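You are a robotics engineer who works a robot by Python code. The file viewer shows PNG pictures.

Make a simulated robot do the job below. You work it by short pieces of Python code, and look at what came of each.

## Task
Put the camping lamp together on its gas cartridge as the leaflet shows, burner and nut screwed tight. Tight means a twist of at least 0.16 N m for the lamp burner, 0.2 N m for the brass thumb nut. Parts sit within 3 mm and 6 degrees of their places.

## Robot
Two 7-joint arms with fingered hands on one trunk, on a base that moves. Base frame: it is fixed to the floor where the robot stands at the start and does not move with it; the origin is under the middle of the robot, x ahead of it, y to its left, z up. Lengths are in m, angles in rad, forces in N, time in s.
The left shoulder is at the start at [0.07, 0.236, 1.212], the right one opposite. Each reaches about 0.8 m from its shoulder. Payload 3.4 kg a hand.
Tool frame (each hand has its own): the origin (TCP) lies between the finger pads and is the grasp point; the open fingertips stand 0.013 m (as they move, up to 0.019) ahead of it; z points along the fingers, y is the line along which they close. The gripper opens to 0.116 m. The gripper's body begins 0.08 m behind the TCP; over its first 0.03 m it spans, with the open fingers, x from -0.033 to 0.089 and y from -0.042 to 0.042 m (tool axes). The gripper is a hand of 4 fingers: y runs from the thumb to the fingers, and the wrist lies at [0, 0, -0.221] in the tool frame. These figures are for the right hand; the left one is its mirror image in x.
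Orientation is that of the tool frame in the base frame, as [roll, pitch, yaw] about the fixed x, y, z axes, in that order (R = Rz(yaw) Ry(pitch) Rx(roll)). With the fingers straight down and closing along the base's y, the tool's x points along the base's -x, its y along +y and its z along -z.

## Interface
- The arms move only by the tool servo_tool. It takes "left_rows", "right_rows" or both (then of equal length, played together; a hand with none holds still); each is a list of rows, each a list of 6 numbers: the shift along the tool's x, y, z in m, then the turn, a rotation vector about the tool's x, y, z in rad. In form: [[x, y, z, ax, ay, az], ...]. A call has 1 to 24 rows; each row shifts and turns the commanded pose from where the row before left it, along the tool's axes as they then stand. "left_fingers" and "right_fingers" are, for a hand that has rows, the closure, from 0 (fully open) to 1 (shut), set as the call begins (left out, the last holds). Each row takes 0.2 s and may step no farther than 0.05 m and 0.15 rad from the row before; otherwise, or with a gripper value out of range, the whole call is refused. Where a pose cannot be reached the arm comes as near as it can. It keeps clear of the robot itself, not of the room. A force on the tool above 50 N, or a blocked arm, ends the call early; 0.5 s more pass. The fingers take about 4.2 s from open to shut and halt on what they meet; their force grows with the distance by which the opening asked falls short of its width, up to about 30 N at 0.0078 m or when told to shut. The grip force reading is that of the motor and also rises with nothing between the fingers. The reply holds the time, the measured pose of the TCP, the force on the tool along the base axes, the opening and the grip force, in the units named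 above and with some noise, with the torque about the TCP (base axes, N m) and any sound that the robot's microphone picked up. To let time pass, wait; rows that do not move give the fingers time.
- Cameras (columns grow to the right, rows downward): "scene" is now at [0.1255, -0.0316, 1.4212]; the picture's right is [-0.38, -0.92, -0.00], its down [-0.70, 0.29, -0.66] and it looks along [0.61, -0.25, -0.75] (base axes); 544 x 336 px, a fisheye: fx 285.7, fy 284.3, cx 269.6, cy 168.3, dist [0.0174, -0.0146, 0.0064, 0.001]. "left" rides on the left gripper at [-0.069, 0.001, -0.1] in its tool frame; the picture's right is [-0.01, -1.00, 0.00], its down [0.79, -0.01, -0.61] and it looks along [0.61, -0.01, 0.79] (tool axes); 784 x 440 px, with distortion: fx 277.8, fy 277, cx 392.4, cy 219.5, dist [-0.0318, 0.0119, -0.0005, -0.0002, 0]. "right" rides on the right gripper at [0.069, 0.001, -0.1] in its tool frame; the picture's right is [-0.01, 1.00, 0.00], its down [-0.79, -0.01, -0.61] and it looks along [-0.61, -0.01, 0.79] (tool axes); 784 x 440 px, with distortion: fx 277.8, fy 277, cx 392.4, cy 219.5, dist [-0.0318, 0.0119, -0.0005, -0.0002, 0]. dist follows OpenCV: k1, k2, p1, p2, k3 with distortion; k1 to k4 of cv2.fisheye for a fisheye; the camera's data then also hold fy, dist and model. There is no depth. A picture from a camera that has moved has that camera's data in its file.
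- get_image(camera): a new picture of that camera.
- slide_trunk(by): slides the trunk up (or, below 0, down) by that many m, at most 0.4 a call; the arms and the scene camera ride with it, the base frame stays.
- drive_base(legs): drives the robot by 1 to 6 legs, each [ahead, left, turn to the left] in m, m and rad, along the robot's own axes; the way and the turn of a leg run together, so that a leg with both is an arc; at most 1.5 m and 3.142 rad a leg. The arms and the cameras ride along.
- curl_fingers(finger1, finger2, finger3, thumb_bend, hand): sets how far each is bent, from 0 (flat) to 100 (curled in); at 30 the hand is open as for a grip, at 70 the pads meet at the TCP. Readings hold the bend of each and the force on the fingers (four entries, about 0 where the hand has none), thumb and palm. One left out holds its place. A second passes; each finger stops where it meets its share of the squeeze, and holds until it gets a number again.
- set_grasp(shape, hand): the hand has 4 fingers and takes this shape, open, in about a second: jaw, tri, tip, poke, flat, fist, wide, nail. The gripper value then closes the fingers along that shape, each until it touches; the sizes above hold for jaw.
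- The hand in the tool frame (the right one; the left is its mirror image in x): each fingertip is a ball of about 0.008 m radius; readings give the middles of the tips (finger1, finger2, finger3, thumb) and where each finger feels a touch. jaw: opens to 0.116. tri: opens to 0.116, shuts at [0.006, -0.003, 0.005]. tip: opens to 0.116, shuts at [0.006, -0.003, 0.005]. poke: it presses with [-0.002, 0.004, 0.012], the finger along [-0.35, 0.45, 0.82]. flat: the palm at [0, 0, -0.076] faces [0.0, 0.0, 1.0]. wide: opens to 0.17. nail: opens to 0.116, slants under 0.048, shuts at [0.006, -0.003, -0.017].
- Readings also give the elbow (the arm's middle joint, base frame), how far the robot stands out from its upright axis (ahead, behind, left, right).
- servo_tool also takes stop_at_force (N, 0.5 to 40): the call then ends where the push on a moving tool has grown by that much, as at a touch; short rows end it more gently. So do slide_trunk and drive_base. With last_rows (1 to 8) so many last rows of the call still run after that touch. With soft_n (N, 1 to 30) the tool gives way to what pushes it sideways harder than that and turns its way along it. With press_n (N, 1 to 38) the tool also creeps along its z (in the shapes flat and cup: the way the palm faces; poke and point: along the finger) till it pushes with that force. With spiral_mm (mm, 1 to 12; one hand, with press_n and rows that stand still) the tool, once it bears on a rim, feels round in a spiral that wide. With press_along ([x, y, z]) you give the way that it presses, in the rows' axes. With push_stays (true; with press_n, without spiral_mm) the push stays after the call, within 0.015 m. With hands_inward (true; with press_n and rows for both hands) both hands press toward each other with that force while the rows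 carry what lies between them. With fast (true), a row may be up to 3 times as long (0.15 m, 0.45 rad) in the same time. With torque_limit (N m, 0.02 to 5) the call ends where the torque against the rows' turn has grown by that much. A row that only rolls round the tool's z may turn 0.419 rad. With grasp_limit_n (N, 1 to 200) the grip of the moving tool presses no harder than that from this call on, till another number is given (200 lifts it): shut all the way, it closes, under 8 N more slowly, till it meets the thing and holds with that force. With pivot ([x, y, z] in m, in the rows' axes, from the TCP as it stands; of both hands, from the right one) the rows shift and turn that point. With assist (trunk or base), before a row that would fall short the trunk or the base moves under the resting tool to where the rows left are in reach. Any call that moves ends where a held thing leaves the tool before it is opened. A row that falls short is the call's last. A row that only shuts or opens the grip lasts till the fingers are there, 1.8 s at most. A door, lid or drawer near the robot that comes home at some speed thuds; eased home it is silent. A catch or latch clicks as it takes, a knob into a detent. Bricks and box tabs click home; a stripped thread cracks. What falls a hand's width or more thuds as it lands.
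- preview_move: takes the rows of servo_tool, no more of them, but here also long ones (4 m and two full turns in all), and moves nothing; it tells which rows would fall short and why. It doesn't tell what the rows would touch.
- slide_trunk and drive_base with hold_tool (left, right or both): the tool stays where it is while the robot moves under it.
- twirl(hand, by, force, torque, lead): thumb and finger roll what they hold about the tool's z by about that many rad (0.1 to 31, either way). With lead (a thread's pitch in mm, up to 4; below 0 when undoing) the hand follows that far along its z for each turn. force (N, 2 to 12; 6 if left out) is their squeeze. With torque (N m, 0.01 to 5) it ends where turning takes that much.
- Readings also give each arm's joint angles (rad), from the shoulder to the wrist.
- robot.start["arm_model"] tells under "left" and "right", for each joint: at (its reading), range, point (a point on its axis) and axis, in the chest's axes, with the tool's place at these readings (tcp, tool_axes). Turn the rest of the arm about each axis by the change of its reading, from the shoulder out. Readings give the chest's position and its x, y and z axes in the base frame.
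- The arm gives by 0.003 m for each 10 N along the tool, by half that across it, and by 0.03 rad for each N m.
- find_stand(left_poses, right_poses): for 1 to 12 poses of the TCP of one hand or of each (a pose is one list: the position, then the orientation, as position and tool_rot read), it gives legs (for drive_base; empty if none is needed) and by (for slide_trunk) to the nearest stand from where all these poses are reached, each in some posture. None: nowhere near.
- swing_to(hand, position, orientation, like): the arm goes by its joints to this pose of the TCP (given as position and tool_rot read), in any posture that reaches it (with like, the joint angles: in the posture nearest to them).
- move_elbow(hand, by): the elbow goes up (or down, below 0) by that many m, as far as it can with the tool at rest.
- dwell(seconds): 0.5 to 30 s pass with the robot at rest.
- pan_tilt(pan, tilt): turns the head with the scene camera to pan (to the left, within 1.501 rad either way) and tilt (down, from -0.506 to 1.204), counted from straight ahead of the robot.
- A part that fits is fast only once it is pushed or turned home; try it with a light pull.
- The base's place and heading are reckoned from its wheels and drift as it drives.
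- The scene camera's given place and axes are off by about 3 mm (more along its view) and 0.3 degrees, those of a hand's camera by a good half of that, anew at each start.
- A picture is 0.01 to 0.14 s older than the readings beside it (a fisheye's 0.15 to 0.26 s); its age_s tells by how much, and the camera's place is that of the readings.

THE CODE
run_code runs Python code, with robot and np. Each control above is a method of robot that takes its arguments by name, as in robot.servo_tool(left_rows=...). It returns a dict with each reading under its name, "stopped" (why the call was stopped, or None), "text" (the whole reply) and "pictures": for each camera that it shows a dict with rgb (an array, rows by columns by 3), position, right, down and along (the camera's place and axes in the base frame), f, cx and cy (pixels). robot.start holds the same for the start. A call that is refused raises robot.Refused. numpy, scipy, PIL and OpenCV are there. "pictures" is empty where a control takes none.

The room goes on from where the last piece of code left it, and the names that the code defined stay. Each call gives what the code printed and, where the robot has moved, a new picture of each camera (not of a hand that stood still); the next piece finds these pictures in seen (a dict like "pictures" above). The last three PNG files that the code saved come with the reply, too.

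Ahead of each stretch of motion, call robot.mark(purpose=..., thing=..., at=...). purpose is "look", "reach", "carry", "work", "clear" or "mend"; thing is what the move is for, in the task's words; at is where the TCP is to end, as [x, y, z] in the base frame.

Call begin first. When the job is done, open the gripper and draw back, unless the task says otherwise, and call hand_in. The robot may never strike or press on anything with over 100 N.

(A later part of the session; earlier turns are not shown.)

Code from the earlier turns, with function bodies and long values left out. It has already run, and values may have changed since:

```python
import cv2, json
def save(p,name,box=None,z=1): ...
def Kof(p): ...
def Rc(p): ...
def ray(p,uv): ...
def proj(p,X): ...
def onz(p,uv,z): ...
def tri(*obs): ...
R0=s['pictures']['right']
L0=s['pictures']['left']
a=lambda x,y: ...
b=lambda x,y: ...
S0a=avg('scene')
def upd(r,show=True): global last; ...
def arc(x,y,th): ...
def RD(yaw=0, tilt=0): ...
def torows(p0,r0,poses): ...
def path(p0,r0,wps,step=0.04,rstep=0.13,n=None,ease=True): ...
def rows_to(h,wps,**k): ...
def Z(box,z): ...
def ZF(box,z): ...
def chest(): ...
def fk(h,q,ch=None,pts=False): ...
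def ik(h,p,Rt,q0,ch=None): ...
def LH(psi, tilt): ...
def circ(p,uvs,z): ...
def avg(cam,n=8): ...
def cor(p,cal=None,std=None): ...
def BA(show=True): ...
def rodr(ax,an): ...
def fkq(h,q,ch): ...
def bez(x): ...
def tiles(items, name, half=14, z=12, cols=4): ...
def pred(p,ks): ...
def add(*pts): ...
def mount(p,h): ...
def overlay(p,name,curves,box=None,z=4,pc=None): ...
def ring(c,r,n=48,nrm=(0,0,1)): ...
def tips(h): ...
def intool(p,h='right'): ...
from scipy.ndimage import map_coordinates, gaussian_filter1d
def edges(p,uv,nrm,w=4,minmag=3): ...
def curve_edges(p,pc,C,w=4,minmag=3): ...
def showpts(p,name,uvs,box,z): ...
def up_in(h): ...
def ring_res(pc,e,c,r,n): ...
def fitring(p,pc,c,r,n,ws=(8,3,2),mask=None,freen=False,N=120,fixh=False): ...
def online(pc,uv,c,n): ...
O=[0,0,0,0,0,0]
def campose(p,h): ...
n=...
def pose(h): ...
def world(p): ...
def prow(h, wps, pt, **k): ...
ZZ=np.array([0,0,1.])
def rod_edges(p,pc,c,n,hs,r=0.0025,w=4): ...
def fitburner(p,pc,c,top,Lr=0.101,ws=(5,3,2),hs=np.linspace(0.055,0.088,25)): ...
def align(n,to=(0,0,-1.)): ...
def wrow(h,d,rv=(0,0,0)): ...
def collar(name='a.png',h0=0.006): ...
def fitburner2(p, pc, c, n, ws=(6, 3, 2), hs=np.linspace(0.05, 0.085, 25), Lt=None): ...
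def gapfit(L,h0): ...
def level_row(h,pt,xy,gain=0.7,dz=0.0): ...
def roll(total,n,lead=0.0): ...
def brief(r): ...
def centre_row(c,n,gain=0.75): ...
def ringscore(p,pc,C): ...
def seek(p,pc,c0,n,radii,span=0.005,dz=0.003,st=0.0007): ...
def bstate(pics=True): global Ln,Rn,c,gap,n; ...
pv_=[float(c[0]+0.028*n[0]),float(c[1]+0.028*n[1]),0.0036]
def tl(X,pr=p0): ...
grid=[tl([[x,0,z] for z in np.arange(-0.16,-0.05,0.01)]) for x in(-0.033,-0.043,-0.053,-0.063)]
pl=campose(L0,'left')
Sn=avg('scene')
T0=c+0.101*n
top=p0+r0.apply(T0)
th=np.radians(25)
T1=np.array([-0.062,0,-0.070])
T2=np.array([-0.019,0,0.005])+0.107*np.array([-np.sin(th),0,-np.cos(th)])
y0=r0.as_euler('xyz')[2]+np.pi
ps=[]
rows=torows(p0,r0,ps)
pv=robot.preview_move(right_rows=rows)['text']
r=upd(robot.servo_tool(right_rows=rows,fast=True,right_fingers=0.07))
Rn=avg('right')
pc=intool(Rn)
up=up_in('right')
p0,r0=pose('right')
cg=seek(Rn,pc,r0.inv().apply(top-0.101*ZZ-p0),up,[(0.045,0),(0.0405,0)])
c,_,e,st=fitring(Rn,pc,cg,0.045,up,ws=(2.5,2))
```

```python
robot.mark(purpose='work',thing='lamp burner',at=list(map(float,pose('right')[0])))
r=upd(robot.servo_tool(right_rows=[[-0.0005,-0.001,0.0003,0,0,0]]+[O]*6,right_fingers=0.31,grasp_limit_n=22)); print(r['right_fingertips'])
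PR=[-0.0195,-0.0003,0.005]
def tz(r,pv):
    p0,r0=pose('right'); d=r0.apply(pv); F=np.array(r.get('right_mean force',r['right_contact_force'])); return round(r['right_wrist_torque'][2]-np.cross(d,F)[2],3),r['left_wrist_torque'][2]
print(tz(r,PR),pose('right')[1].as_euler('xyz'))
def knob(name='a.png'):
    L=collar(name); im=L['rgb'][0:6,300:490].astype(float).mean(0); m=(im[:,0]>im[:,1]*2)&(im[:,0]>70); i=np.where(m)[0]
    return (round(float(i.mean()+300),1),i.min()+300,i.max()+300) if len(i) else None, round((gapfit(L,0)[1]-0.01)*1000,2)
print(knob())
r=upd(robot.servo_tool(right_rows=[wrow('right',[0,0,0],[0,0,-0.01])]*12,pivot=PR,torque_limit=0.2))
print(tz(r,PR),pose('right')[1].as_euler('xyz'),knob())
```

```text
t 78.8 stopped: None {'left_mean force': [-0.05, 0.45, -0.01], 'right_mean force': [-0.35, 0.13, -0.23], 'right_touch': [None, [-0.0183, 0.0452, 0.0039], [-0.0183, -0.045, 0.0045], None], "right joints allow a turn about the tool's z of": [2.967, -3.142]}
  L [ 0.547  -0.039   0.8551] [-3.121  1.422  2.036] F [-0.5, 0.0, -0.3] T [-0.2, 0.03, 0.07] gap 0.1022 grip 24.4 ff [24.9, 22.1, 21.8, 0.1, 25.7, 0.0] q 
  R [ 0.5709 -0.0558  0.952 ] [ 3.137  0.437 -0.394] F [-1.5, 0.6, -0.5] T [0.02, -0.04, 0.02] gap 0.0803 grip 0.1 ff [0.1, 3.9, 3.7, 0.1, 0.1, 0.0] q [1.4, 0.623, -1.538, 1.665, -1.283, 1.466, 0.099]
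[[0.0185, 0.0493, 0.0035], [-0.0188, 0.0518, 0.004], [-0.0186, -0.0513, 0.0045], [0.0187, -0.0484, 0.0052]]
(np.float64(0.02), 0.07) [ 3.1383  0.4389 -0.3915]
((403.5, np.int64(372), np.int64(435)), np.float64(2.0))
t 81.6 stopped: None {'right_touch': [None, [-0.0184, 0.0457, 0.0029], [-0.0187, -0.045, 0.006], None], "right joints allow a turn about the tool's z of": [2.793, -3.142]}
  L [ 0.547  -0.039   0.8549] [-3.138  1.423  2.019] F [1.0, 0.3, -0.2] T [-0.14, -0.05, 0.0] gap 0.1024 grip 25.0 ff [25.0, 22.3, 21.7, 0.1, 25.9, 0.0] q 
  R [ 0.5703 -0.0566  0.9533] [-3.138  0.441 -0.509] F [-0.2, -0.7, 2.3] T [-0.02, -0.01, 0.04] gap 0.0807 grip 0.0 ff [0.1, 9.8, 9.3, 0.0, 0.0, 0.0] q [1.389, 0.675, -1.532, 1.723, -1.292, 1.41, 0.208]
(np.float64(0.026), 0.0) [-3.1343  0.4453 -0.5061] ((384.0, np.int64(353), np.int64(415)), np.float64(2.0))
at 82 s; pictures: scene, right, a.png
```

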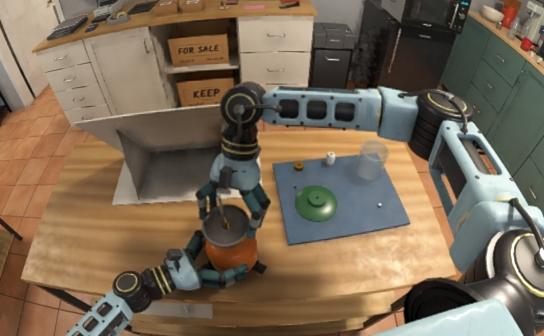

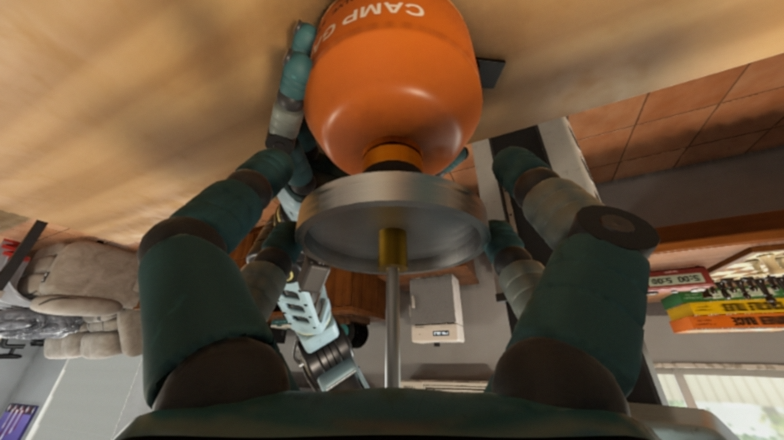

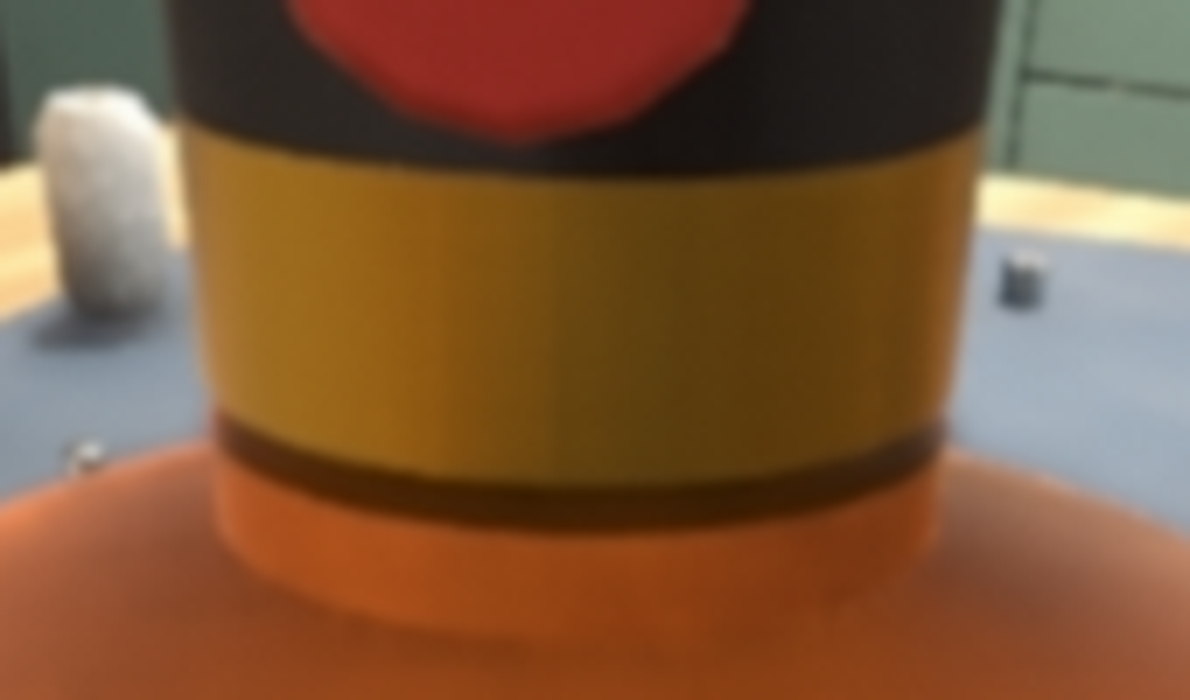

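```python
r=upd(robot.servo_tool(right_rows=[wrow('right',[0,0,0],[0,0,-0.05])]*24,pivot=PR,torque_limit=0.14))
print(tz(r,PR),pose('right')[1].as_euler('xyz'),knob())
```

```text
t 87.1 stopped: None {'right_touch': [None, [-0.0182, 0.0436, 0.0044], [-0.0181, -0.0452, 0.0042], None], "right joints allow a turn about the tool's z of": [1.222, -4.887]}
  L [ 0.547 -0.039  0.855] [-3.131  1.423  2.026] F [-0.4, 2.2, -2.4] T [-0.15, -0.03, 0.0] gap 0.1024 grip 24.8 ff [25.6, 22.5, 21.5, 0.0, 25.9, 0.0] q 
  R [ 0.5496 -0.0674  0.9536] [-3.132  0.437 -1.71 ] F [-1.9, -2.5, 1.0] T [0.08, 0.18, 0.02] gap 0.0805 grip 0.1 ff [0.0, 18.1, 16.8, 0.0, 0.1, 0.1] q [1.372, 0.963, -1.585, 2.285, -1.864, 1.084, 1.761]
(np.float64(-0.009), 0.0) [-3.1326  0.437  -1.7095] (None, np.float64(1.7))
at 87 s; pictures: scene, right, a.png
```

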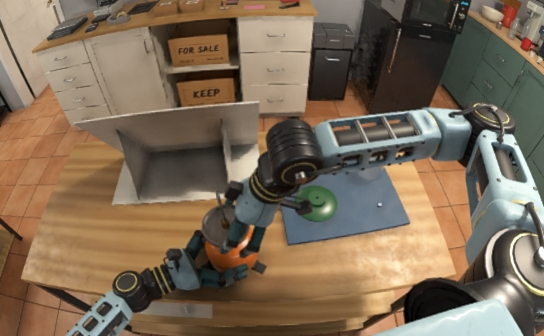

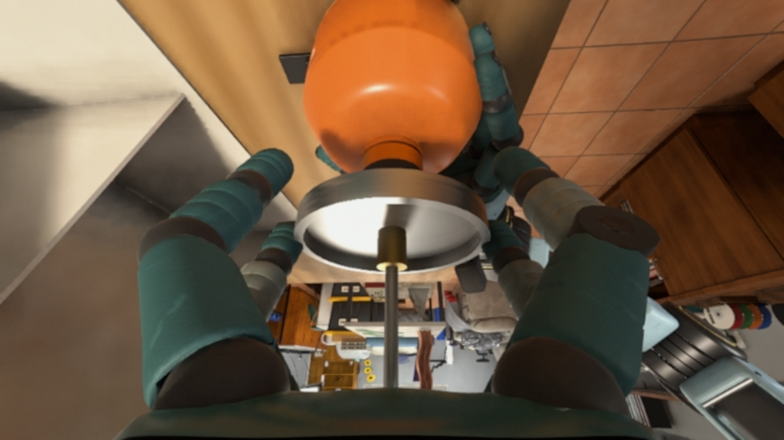

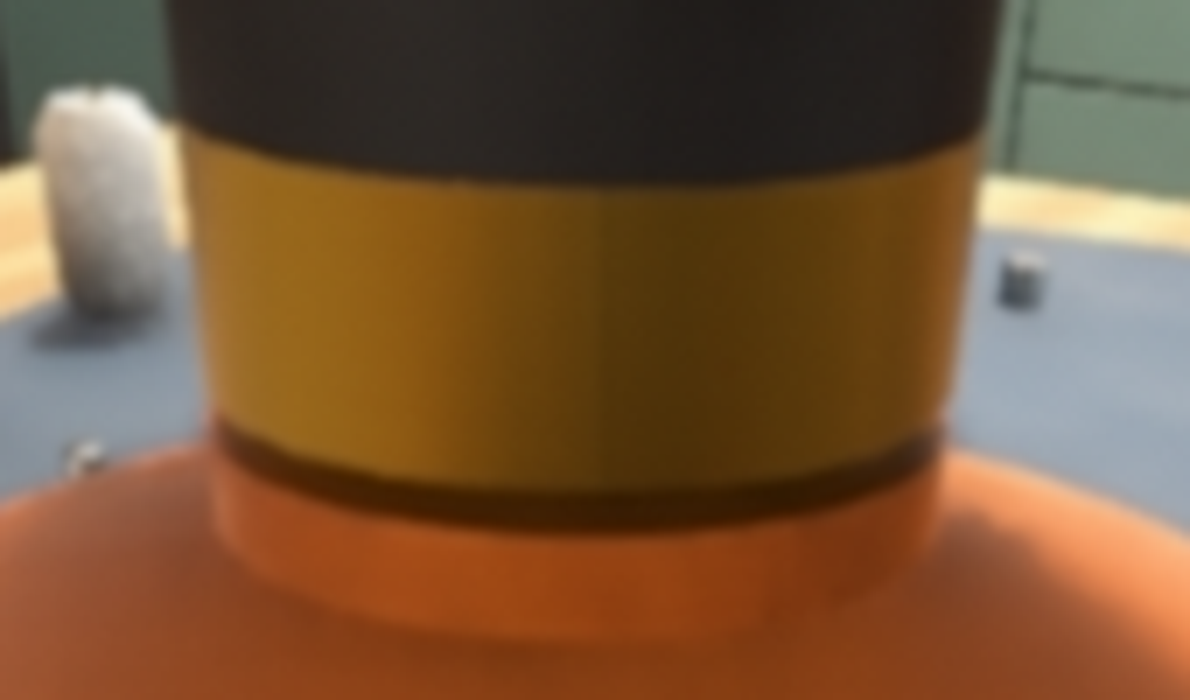

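```python
def vturn(total,n,lead=0.001,ease=True):
    w=np.ones(n)
    if ease: w[0]=w[-1]=0.5
    w=w/w.sum()*total; up=up_in('right')
    return [[float(v) for v in np.r_[-up*x/(2*np.pi)*lead,-up*x]] for x in w]
def rimfit(name='b.png'):
    global Rn
    Rn=avg('right',5); pc=intool(Rn); up=up_in('right'); p0,r0=pose('right')
    cg=seek(Rn,pc,np.array(PR)+0.006*up,up,[(0.045,0),(0.0405,0)],span=0.004,st=0.001); c,_,e,st=fitring(Rn,pc,cg,0.045,up,ws=(2.5,2))
    overlay(Rn,name,[ring(c,.045,90,up)],(200,100,600,400),2,pc); print('band',c-0.006*up,st,'rim',p0+r0.apply(c),'yaw',(r0.as_euler('xyz')[2]+np.pi).round(2))
    return c-0.006*up
def back(ang):
    r=upd(robot.servo_tool(right_rows=[O,O,O]+vturn(-ang,int(ang/0.27)+2,0),pivot=PR,fast=True,right_fingers=0.11)); assert r['stopped'] is None
    return rimfit()
def regrip(b):
    d=(b-np.array(PR))*0.6; assert np.abs(d).max()<0.004
    return upd(robot.servo_tool(right_rows=[list(map(float,d))+[0,0,0]]+[O]*3,right_fingers=0.31),False)
r=upd(robot.servo_tool(right_rows=vturn(0.87,7),pivot=PR,torque_limit=0.14)); print(tz(r,PR),knob())
assert r['stopped'] is None
b_=back(3.0); regrip(b_)
r=upd(robot.servo_tool(right_rows=vturn(3.0,22),pivot=PR,torque_limit=0.14)); print(tz(r,PR),knob()); rimfit()
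```

```text
t 89.1 stopped: None {'right_touch': [None, [-0.0181, 0.0437, 0.005], [-0.0184, -0.0447, 0.0051], None], "right joints allow a turn about the tool's z of": [0.698, -6.283]}
  L [ 0.5471 -0.0389  0.855 ] [-3.136  1.422  2.018] F [1.1, 2.3, -0.9] T [-0.12, -0.02, -0.01] gap 0.1024 grip 25.4 ff [25.6, 22.6, 21.4, 0.0, 25.8, 0.0] q 
  R [ 0.5351 -0.0566  0.954 ] [-3.131  0.437 -2.582] F [-2.4, -2.4, 1.0] T [0.11, 0.07, 0.0] gap 0.0804 grip 0.1 ff [0.0, 19.4, 20.1, 0.0, 0.1, 0.1] q [1.314, 0.698, -1.583, 2.382, -2.267, 1.525, 2.971]
(np.float64(0.016), -0.01) (None, np.float64(1.55))
t 93.3 stopped: None {"right joints allow a turn about the tool's z of": [4.014, -2.269]}
  L [ 0.5471 -0.0388  0.8551] [-3.126  1.424  2.032] F [0.8, 0.6, -0.2] T [-0.16, -0.01, 0.08] gap 0.1024 grip 24.7 ff [25.2, 22.7, 21.5, 0.1, 26.1, 0.0] q 
  R [ 0.5708 -0.0382  0.953 ] [-3.134  0.442  0.413] F [0.3, -0.2, 0.0] T [0.01, 0.03, 0.03] gap 0.1033 grip 0.1 ff [0.0, 0.0, 0.0, 0.0, 0.2, 0.0] q [1.447, 0.311, -1.583, 1.386, -1.321, 1.752, -0.616]
band [-0.0197  0.0011  0.0054] (103, 0.22) rim [ 0.5535 -0.0479  0.9637] yaw 3.56
t 100.8 stopped: None {'right_touch': [None, [-0.0187, 0.045, 0.0051], [-0.0179, -0.0458, 0.0025], None], "right joints allow a turn about the tool's z of": [0.698, -6.283]}
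  L [ 0.5471 -0.0389  0.8552] [-3.115  1.422  2.039] F [0.6, 0.9, 0.4] T [-0.17, 0.04, -0.03] gap 0.1024 grip 25.3 ff [25.8, 22.8, 21.8, 0.0, 25.8, 0.0] q 
  R [ 0.5352 -0.0575  0.953 ] [-3.136  0.449 -2.584] F [-3.3, -1.6, -2.4] T [-0.03, 0.05, 0.02] gap 0.079 grip 0.1 ff [0.1, 14.3, 13.5, 0.2, 0.1, 0.0] q [1.328, 0.707, -1.602, 2.395, -2.279, 1.51, 2.986]
(np.float64(0.014), -0.03) (None, np.float64(1.3))
band [-0.0194  0.      0.0051] (102, 0.19) rim [ 0.5523 -0.0479  0.9629] yaw 0.56
at 101 s; pictures: scene, right, a.png, b.png
```

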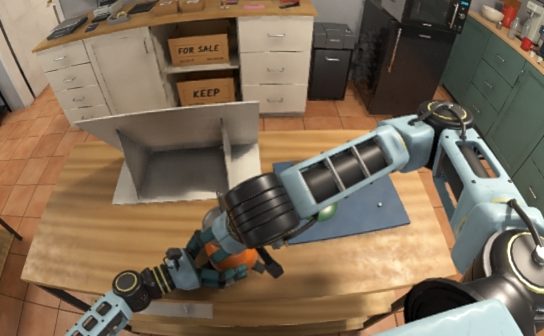

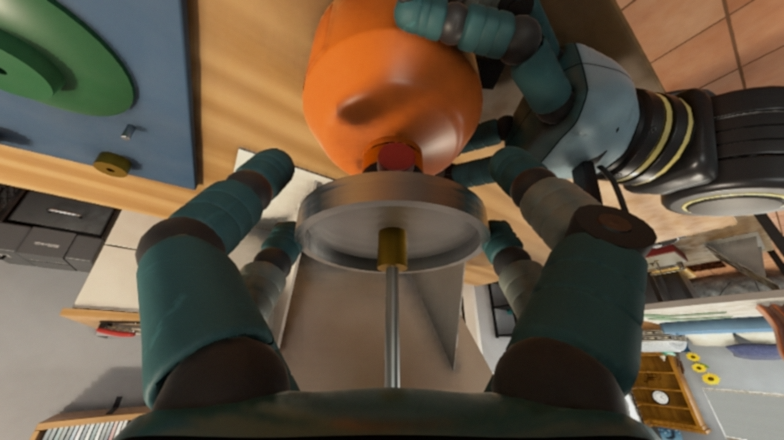

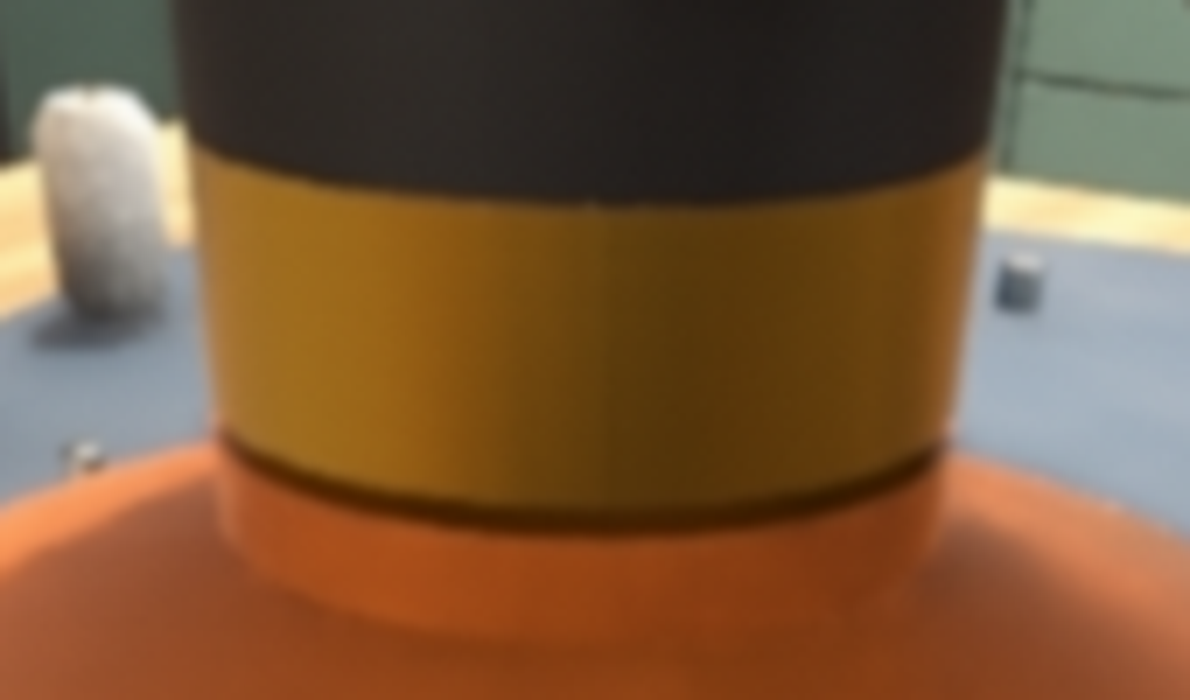

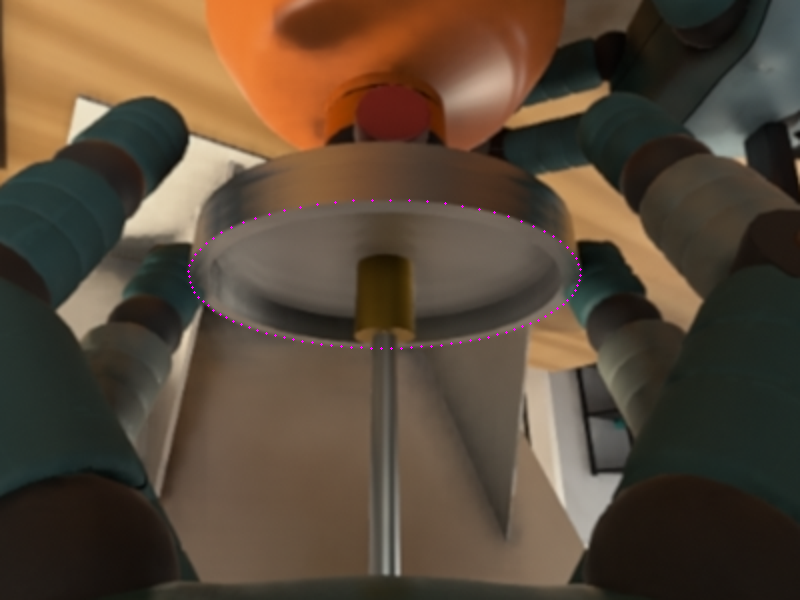

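```python
def band():
    L=avg('left',8); pr=L['rgb'][55:90,388:400,0].astype(float).mean(1); t=np.arange(0,34,0.05); f=np.interp(t,np.arange(35),pr); g=gaussian_filter1d(f,8,order=1)
    im=L['rgb'][15:45,388:400].astype(float).mean(1); f2=gaussian_filter1d(np.interp(t,np.arange(30),im[:,0]-im[:,2]),8,order=1)
    return dict(top=round(15+t[np.argmax(f2)],2),lo=round(55+t[np.argmin(g)],2),boss=round(55+t[np.argmax(g)],2))
print(band())
b_=back(3.0); regrip(b_)
r=upd(robot.servo_tool(right_rows=vturn(3.0,22),pivot=PR,torque_limit=0.14)); print(tz(r,PR),knob(),band())
if r['stopped'] is None: b_=back(2.7)
```

```text
{'top': np.float64(29.25), 'lo': np.float64(72.2), 'boss': np.float64(76.4)}
t 105.0 stopped: None {"right joints allow a turn about the tool's z of": [4.014, -2.269]}
  L [ 0.5471 -0.0388  0.8549] [-3.139  1.423  2.018] F [-0.1, 1.5, -1.0] T [-0.15, -0.06, -0.01] gap 0.1023 grip 25.5 ff [25.8, 22.4, 22.3, 0.1, 26.1, 0.2] q 
  R [ 0.5722 -0.0398  0.9526] [-3.14   0.452  0.418] F [-0.8, 0.3, 0.3] T [0.01, 0.0, -0.01] gap 0.102 grip 0.1 ff [0.1, 0.1, 0.1, 0.0, 0.0, 0.0] q [1.452, 0.302, -1.595, 1.367, -1.311, 1.759, -0.63]
band [-0.0201 -0.0002  0.0057] (96, 0.17) rim [ 0.5527 -0.0481  0.9642] yaw 3.56
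t 113.0 stopped: None {'right_touch': [None, [-0.0181, 0.045, 0.0029], [-0.0191, -0.0443, 0.0043], None], "right joints allow a turn about the tool's z of": [0.698, -6.283]}
  L [ 0.5471 -0.0388  0.8551] [-3.128  1.422  2.027] F [1.3, 0.6, 0.5] T [-0.17, 0.02, -0.02] gap 0.1023 grip 25.3 ff [26.1, 22.7, 22.1, 0.0, 25.9, 0.0] q 
  R [ 0.5366 -0.0577  0.9523] [ 3.14   0.453 -2.584] F [-2.1, -1.0, -2.2] T [-0.1, -0.03, 0.01] gap 0.081 grip 0.1 ff [0.0, 13.2, 13.9, 0.0, 0.0, 0.0] q [1.335, 0.716, -1.618, 2.398, -2.29, 1.489, 2.988]
(np.float64(0.005), -0.02) (None, np.float64(0.65)) {'top': np.float64(30.55), 'lo': np.float64(72.7), 'boss': np.float64(75.8)}
t 117.0 stopped: None {"right joints allow a turn about the tool's z of": [3.84, -2.618]}
  L [ 0.5472 -0.0389  0.855 ] [-3.128  1.422  2.029] F [1.6, 0.3, -0.4] T [-0.13, -0.01, 0.01] gap 0.1023 grip 25.3 ff [25.5, 22.9, 22.0, 0.0, 26.1, 0.1] q 
  R [ 0.5711 -0.0475  0.95  ] [3.14  0.461 0.116] F [0.0, -0.1, 0.0] T [-0.01, -0.01, 0.02] gap 0.1033 grip 0.0 ff [0.0, 0.0, 0.0, 0.0, 0.0, 0.0] q [1.442, 0.414, -1.592, 1.443, -1.257, 1.658, -0.38]
band [-0.0192 -0.0007  0.0034] (104, 0.17) rim [ 0.5526 -0.0483  0.9627] yaw 3.26
at 117 s; pictures: scene, right, a.png, b.png
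```

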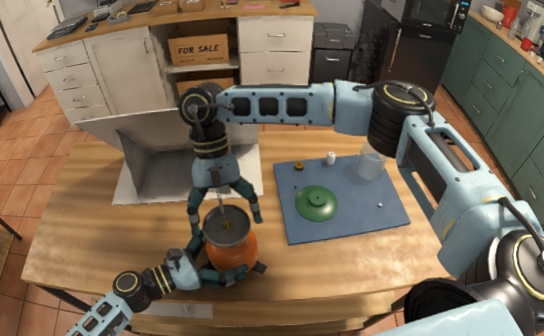

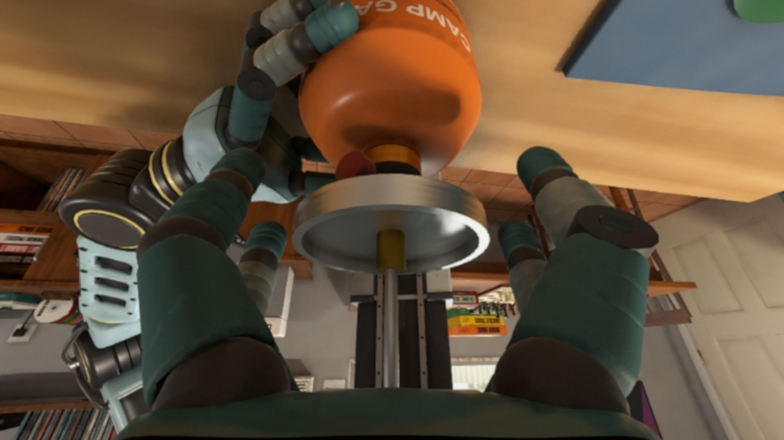

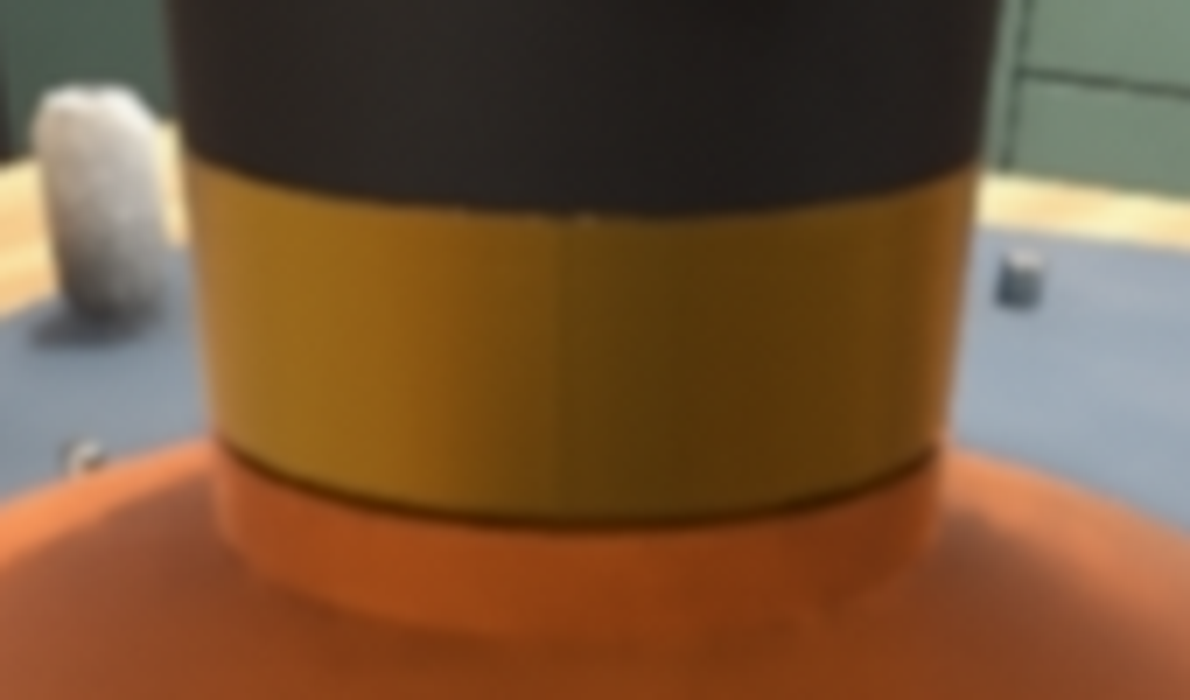

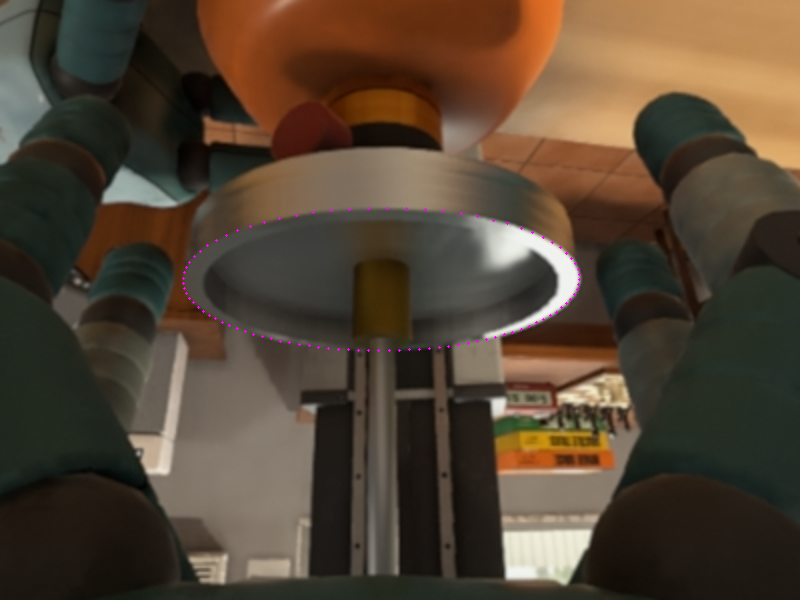

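```python
regrip(b_)
r=upd(robot.servo_tool(right_rows=vturn(1.2,9,ease=False)+vturn(1.0,15,ease=False),pivot=PR,torque_limit=0.14)); print(tz(r,PR),knob(),band()); rimfit()
```

```text
t 124.0 stopped: None {'right_touch': [None, [-0.0183, 0.0437, 0.005], [-0.0181, -0.0439, 0.0047], None], "right joints allow a turn about the tool's z of": [0.698, -5.76]}
  L [ 0.5472 -0.039   0.8552] [-3.126  1.422  2.029] F [1.5, 0.3, 0.5] T [-0.11, -0.01, 0.01] gap 0.1023 grip 25.3 ff [25.6, 23.0, 21.9, 0.0, 26.1, 0.0] q 
  R [ 0.5438 -0.065   0.9525] [ 3.137  0.463 -2.081] F [-2.5, -1.7, -3.1] T [-0.05, 0.03, 0.04] gap 0.0789 grip 0.1 ff [0.0, 12.2, 10.8, 0.0, 0.0, 0.1] q [1.403, 0.934, -1.656, 2.395, -2.115, 1.141, 2.332]
(np.float64(0.014), 0.01) (None, np.float64(0.75)) {'top': np.float64(33.15), 'lo': np.float64(73.95), 'boss': np.float64(76.5)}
band [-0.0183  0.0003  0.0054] (83, 0.16) rim [ 0.5519 -0.0504  0.9627] yaw 1.06
at 124 s; pictures: scene, right, a.png, b.png
```

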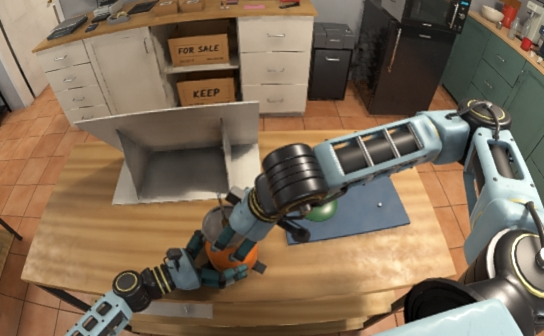

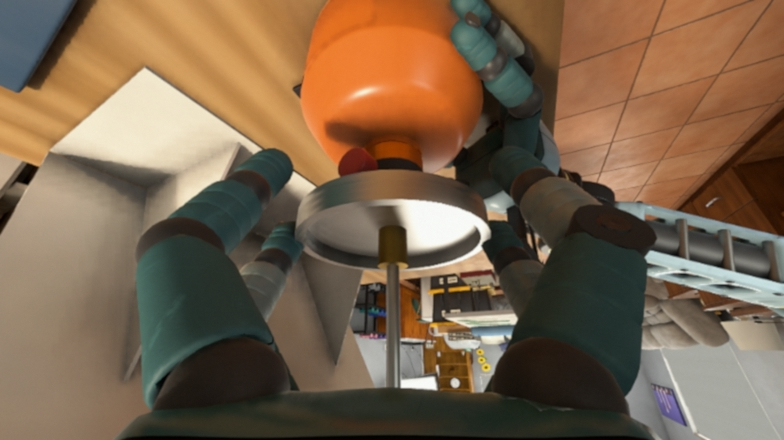

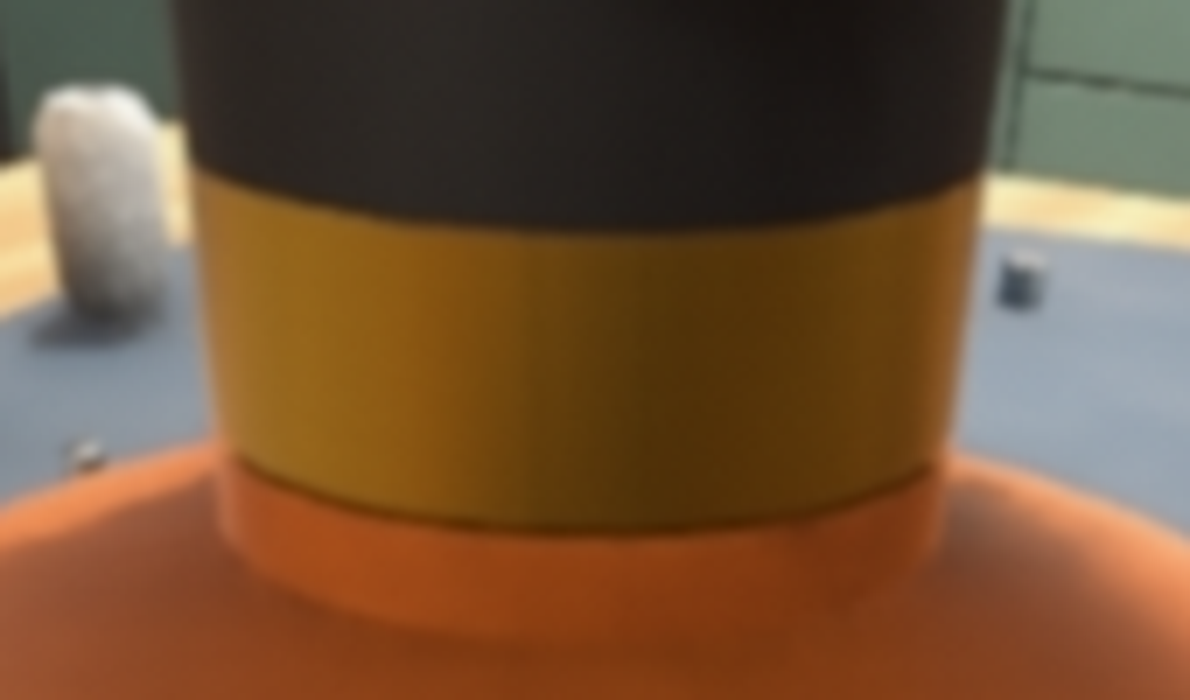

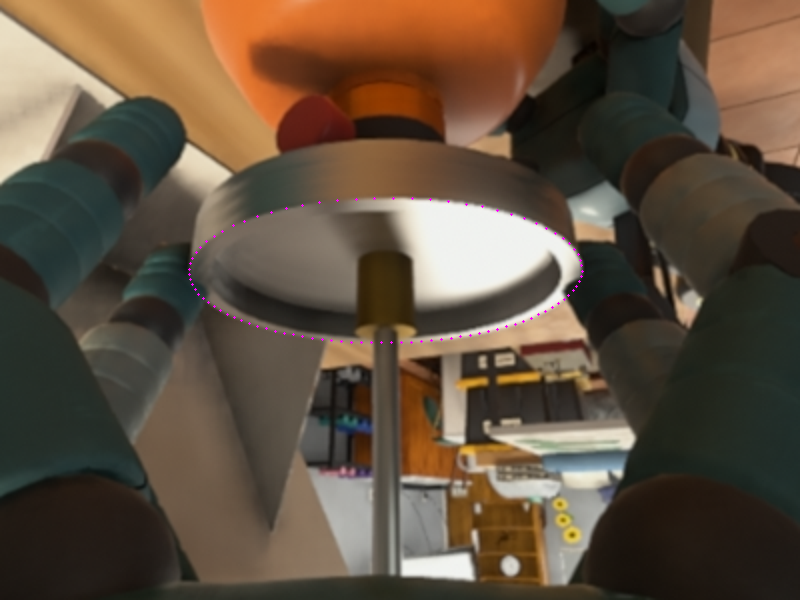

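```python
r=upd(robot.servo_tool(right_rows=vturn(0.6,12,ease=False),pivot=PR,torque_limit=0.14)); print(tz(r,PR),knob(),band()); rimfit()
```

```text
t 127.0 stopped: None {'right_touch': [None, [-0.0181, 0.0439, 0.005], [-0.0195, -0.0453, 0.0061], None], "right joints allow a turn about the tool's z of": [0.524, -6.283]}
  L [ 0.5472 -0.0389  0.855 ] [-3.124  1.422  2.032] F [2.7, 1.0, 0.1] T [-0.16, -0.02, -0.01] gap 0.1023 grip 25.1 ff [25.8, 23.0, 21.8, 0.0, 25.9, 0.1] q 
  R [ 0.5346 -0.0551  0.9529] [-3.138  0.463 -2.681] F [-2.8, -0.8, -1.2] T [0.05, 0.01, 0.04] gap 0.0793 grip 0.0 ff [0.0, 14.9, 14.6, 0.1, 0.0, 0.0] q [1.159, 0.656, -1.475, 2.384, -2.374, 1.653, 3.019]
(np.float64(0.03), -0.01) (None, np.float64(0.7)) {'top': np.float64(33.5), 'lo': np.float64(74.2), 'boss': np.float64(76.75)}
band [-0.0184 -0.0004  0.0057] (91, 0.19) rim [ 0.5525 -0.0481  0.9637] yaw 0.46
at 127 s; pictures: scene, right, a.png, b.png
```

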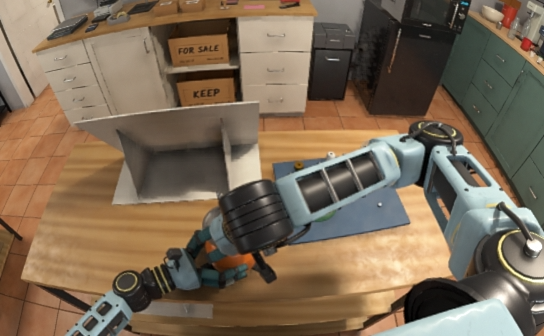

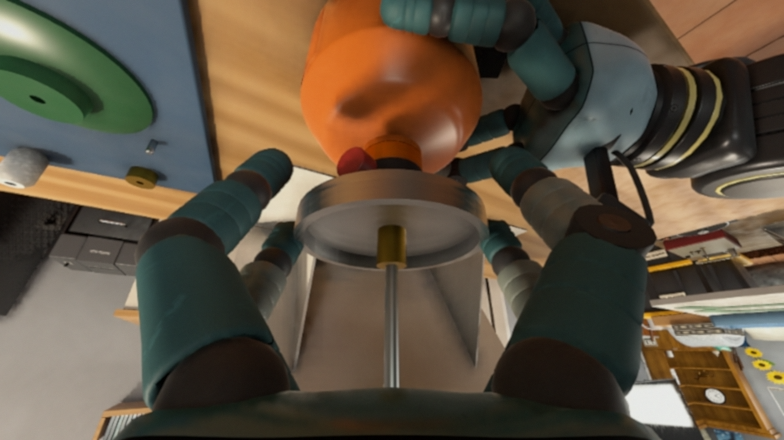

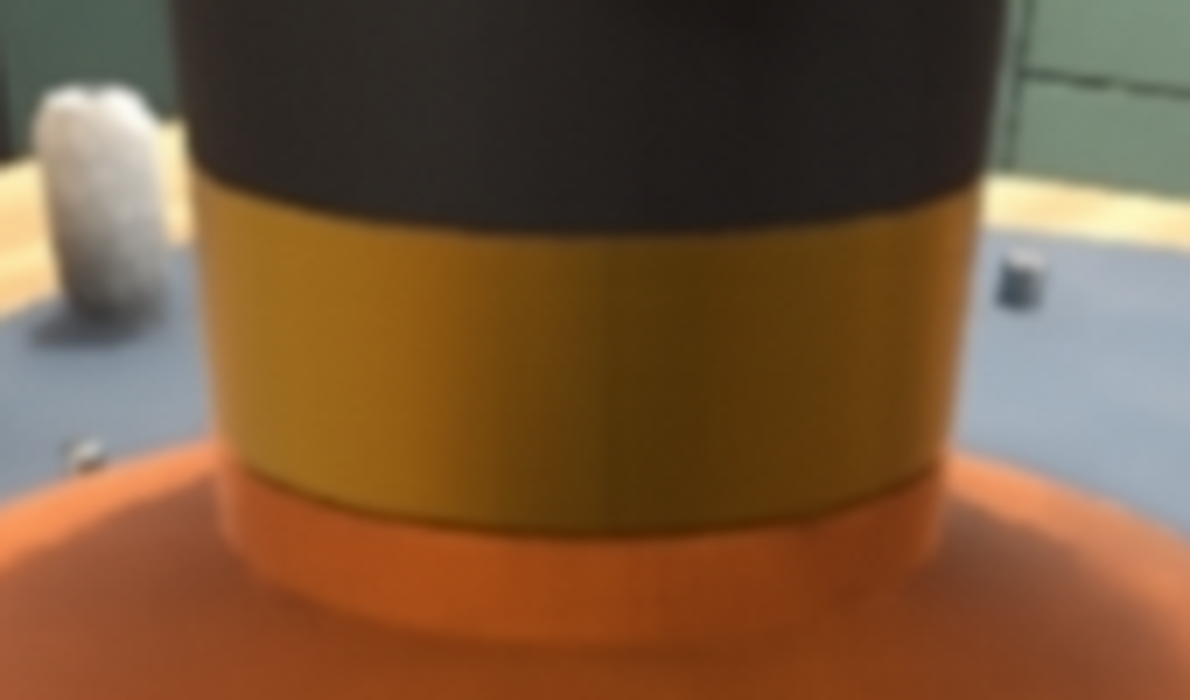

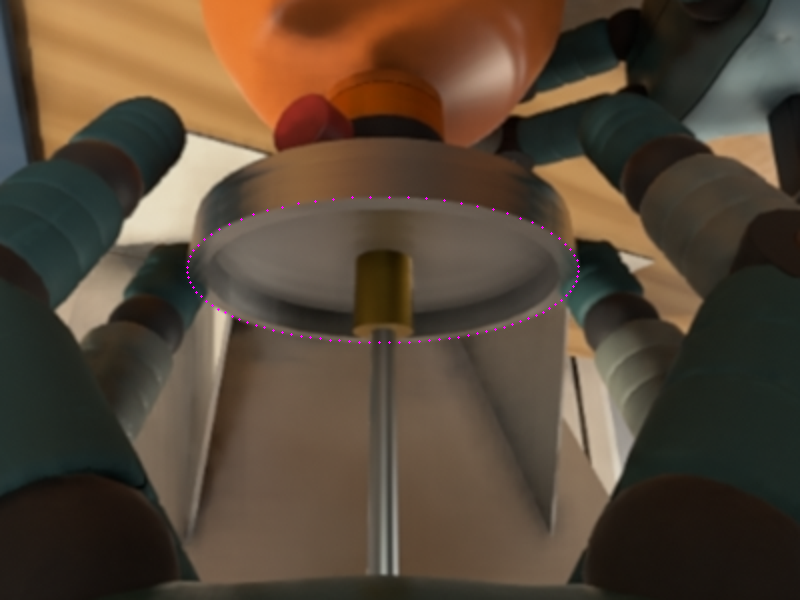

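```python
b_=back(2.0); regrip(b_)
r=upd(robot.servo_tool(right_rows=vturn(1.1,24,ease=False),pivot=PR,torque_limit=0.14)); print(tz(r,PR),knob(),band()); rimfit()
```

```text
t 130.5 stopped: None {"right joints allow a turn about the tool's z of": [2.618, -3.316]}
  L [ 0.5472 -0.0389  0.8549] [3.141 1.42  2.014] F [1.2, 0.8, -0.5] T [-0.11, -0.06, -0.03] gap 0.1023 grip 25.0 ff [25.9, 22.5, 21.9, 0.0, 25.8, 0.0] q 
  R [ 0.5685 -0.0614  0.9537] [-3.136  0.466 -0.681] F [0.1, -0.3, -0.5] T [0.02, 0.03, 0.0] gap 0.1028 grip 0.1 ff [0.0, 0.0, 0.1, 0.1, 0.0, 0.0] q [1.29, 0.745, -1.419, 1.798, -1.353, 1.389, 0.375]
band [-0.0194 -0.0002  0.0075] (95, 0.18) rim [ 0.552 -0.048  0.962] yaw 2.47
t 136.0 stopped: stopped in row 17 (right hand): the torque grew by the amount asked; the commanded pose is now the measured one {'right_touch': [None, [-0.0182, 0.0455, 0.004], [-0.0198, -0.0435, 0.0056], None], "right joints allow a turn about the tool's z of": [1.745, -4.189]}
  L [ 0.5472 -0.0389  0.8549] [3.141 1.42  2.014] F [1.4, 1.4, -0.4] T [-0.12, -0.09, -0.01] gap 0.1023 grip 24.7 ff [25.9, 22.6, 22.0, 0.0, 25.8, 0.1] q 
  R [ 0.5559 -0.0671  0.9517] [-3.137  0.465 -1.401] F [0.9, -1.4, 1.5] T [0.02, 0.06, -0.03] gap 0.0803 grip 0.1 ff [0.0, 9.1, 8.8, 0.0, 0.0, 0.0] q [1.239, 0.967, -1.431, 2.168, -1.669, 1.117, 1.257]
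(np.float64(-0.017), -0.01) ((487.5, np.int64(486), np.int64(489)), np.float64(0.6)) {'top': np.float64(33.5), 'lo': np.float64(88.2), 'boss': np.float64(76.5)}
band [-0.0191  0.0002  0.0054] (96, 0.22) rim [ 0.5526 -0.0484  0.9629] yaw 1.74
at 136 s; pictures: scene, right, a.png, b.png
```

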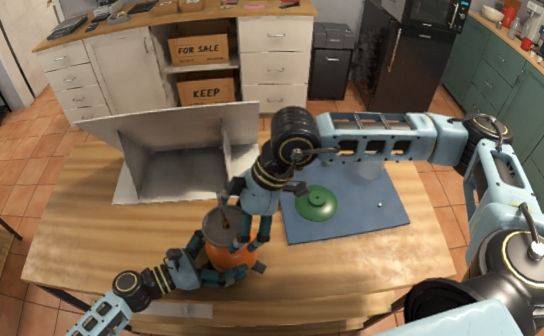

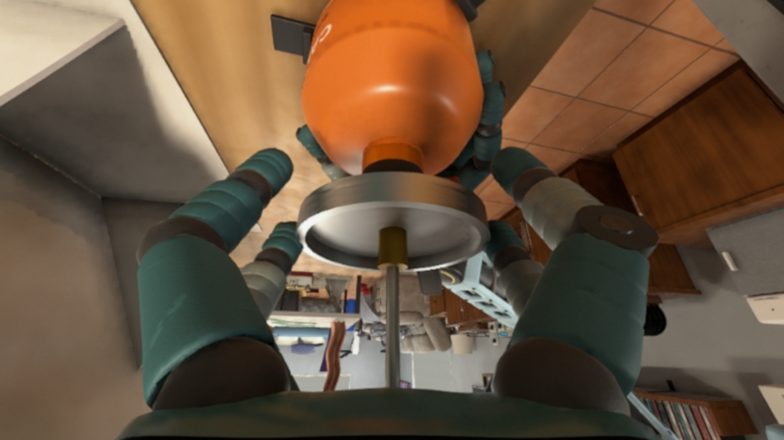

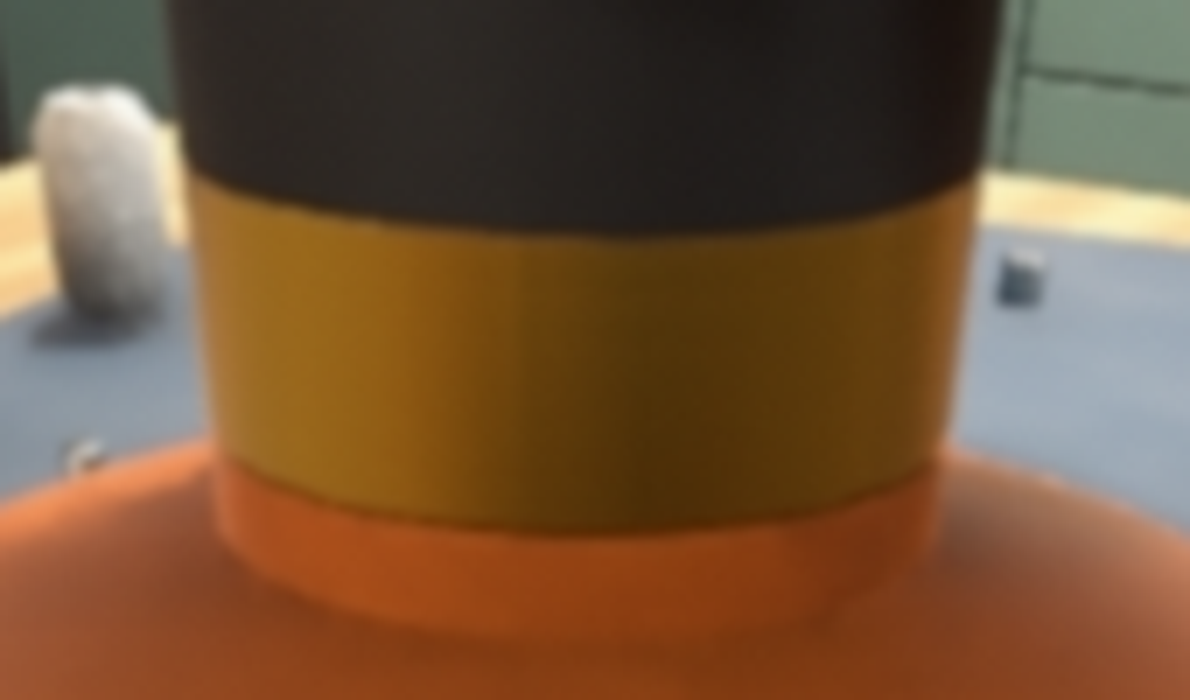

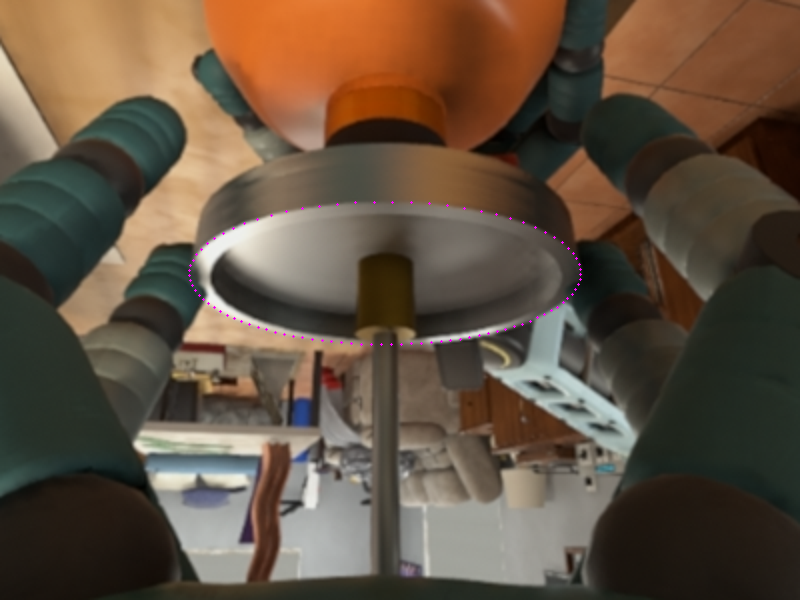

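```python
y_=pose('right')[1].as_euler('xyz')[2]
r=upd(robot.servo_tool(right_rows=vturn(0.05,5,0,ease=False),pivot=PR,torque_limit=0.26)); print(tz(r,PR),knob(),y_-pose('right')[1].as_euler('xyz')[2])
```

```text
t 138.1 stopped: None {'right_touch': [None, [-0.0183, 0.0433, 0.0048], [-0.0185, -0.0435, 0.0045], None], "right joints allow a turn about the tool's z of": [1.571, -4.363]}
  L [ 0.5472 -0.039   0.8549] [3.141 1.424 2.012] F [1.1, 1.4, -0.5] T [-0.1, -0.04, -0.1] gap 0.1023 grip 25.4 ff [25.8, 22.4, 22.0, 0.0, 25.9, 0.0] q 
  R [ 0.5546 -0.0685  0.9529] [-3.136  0.465 -1.436] F [-0.1, -0.8, 0.2] T [0.01, 0.07, 0.24] gap 0.0803 grip 0.0 ff [0.0, 11.9, 11.6, 0.0, 0.0, 0.0] q [1.237, 0.974, -1.433, 2.185, -1.693, 1.114, 1.311]
(np.float64(0.236), -0.1) ((487.5, np.int64(486), np.int64(489)), np.float64(0.75)) 0.037674525009918414
at 138 s; pictures: scene, a.png
```

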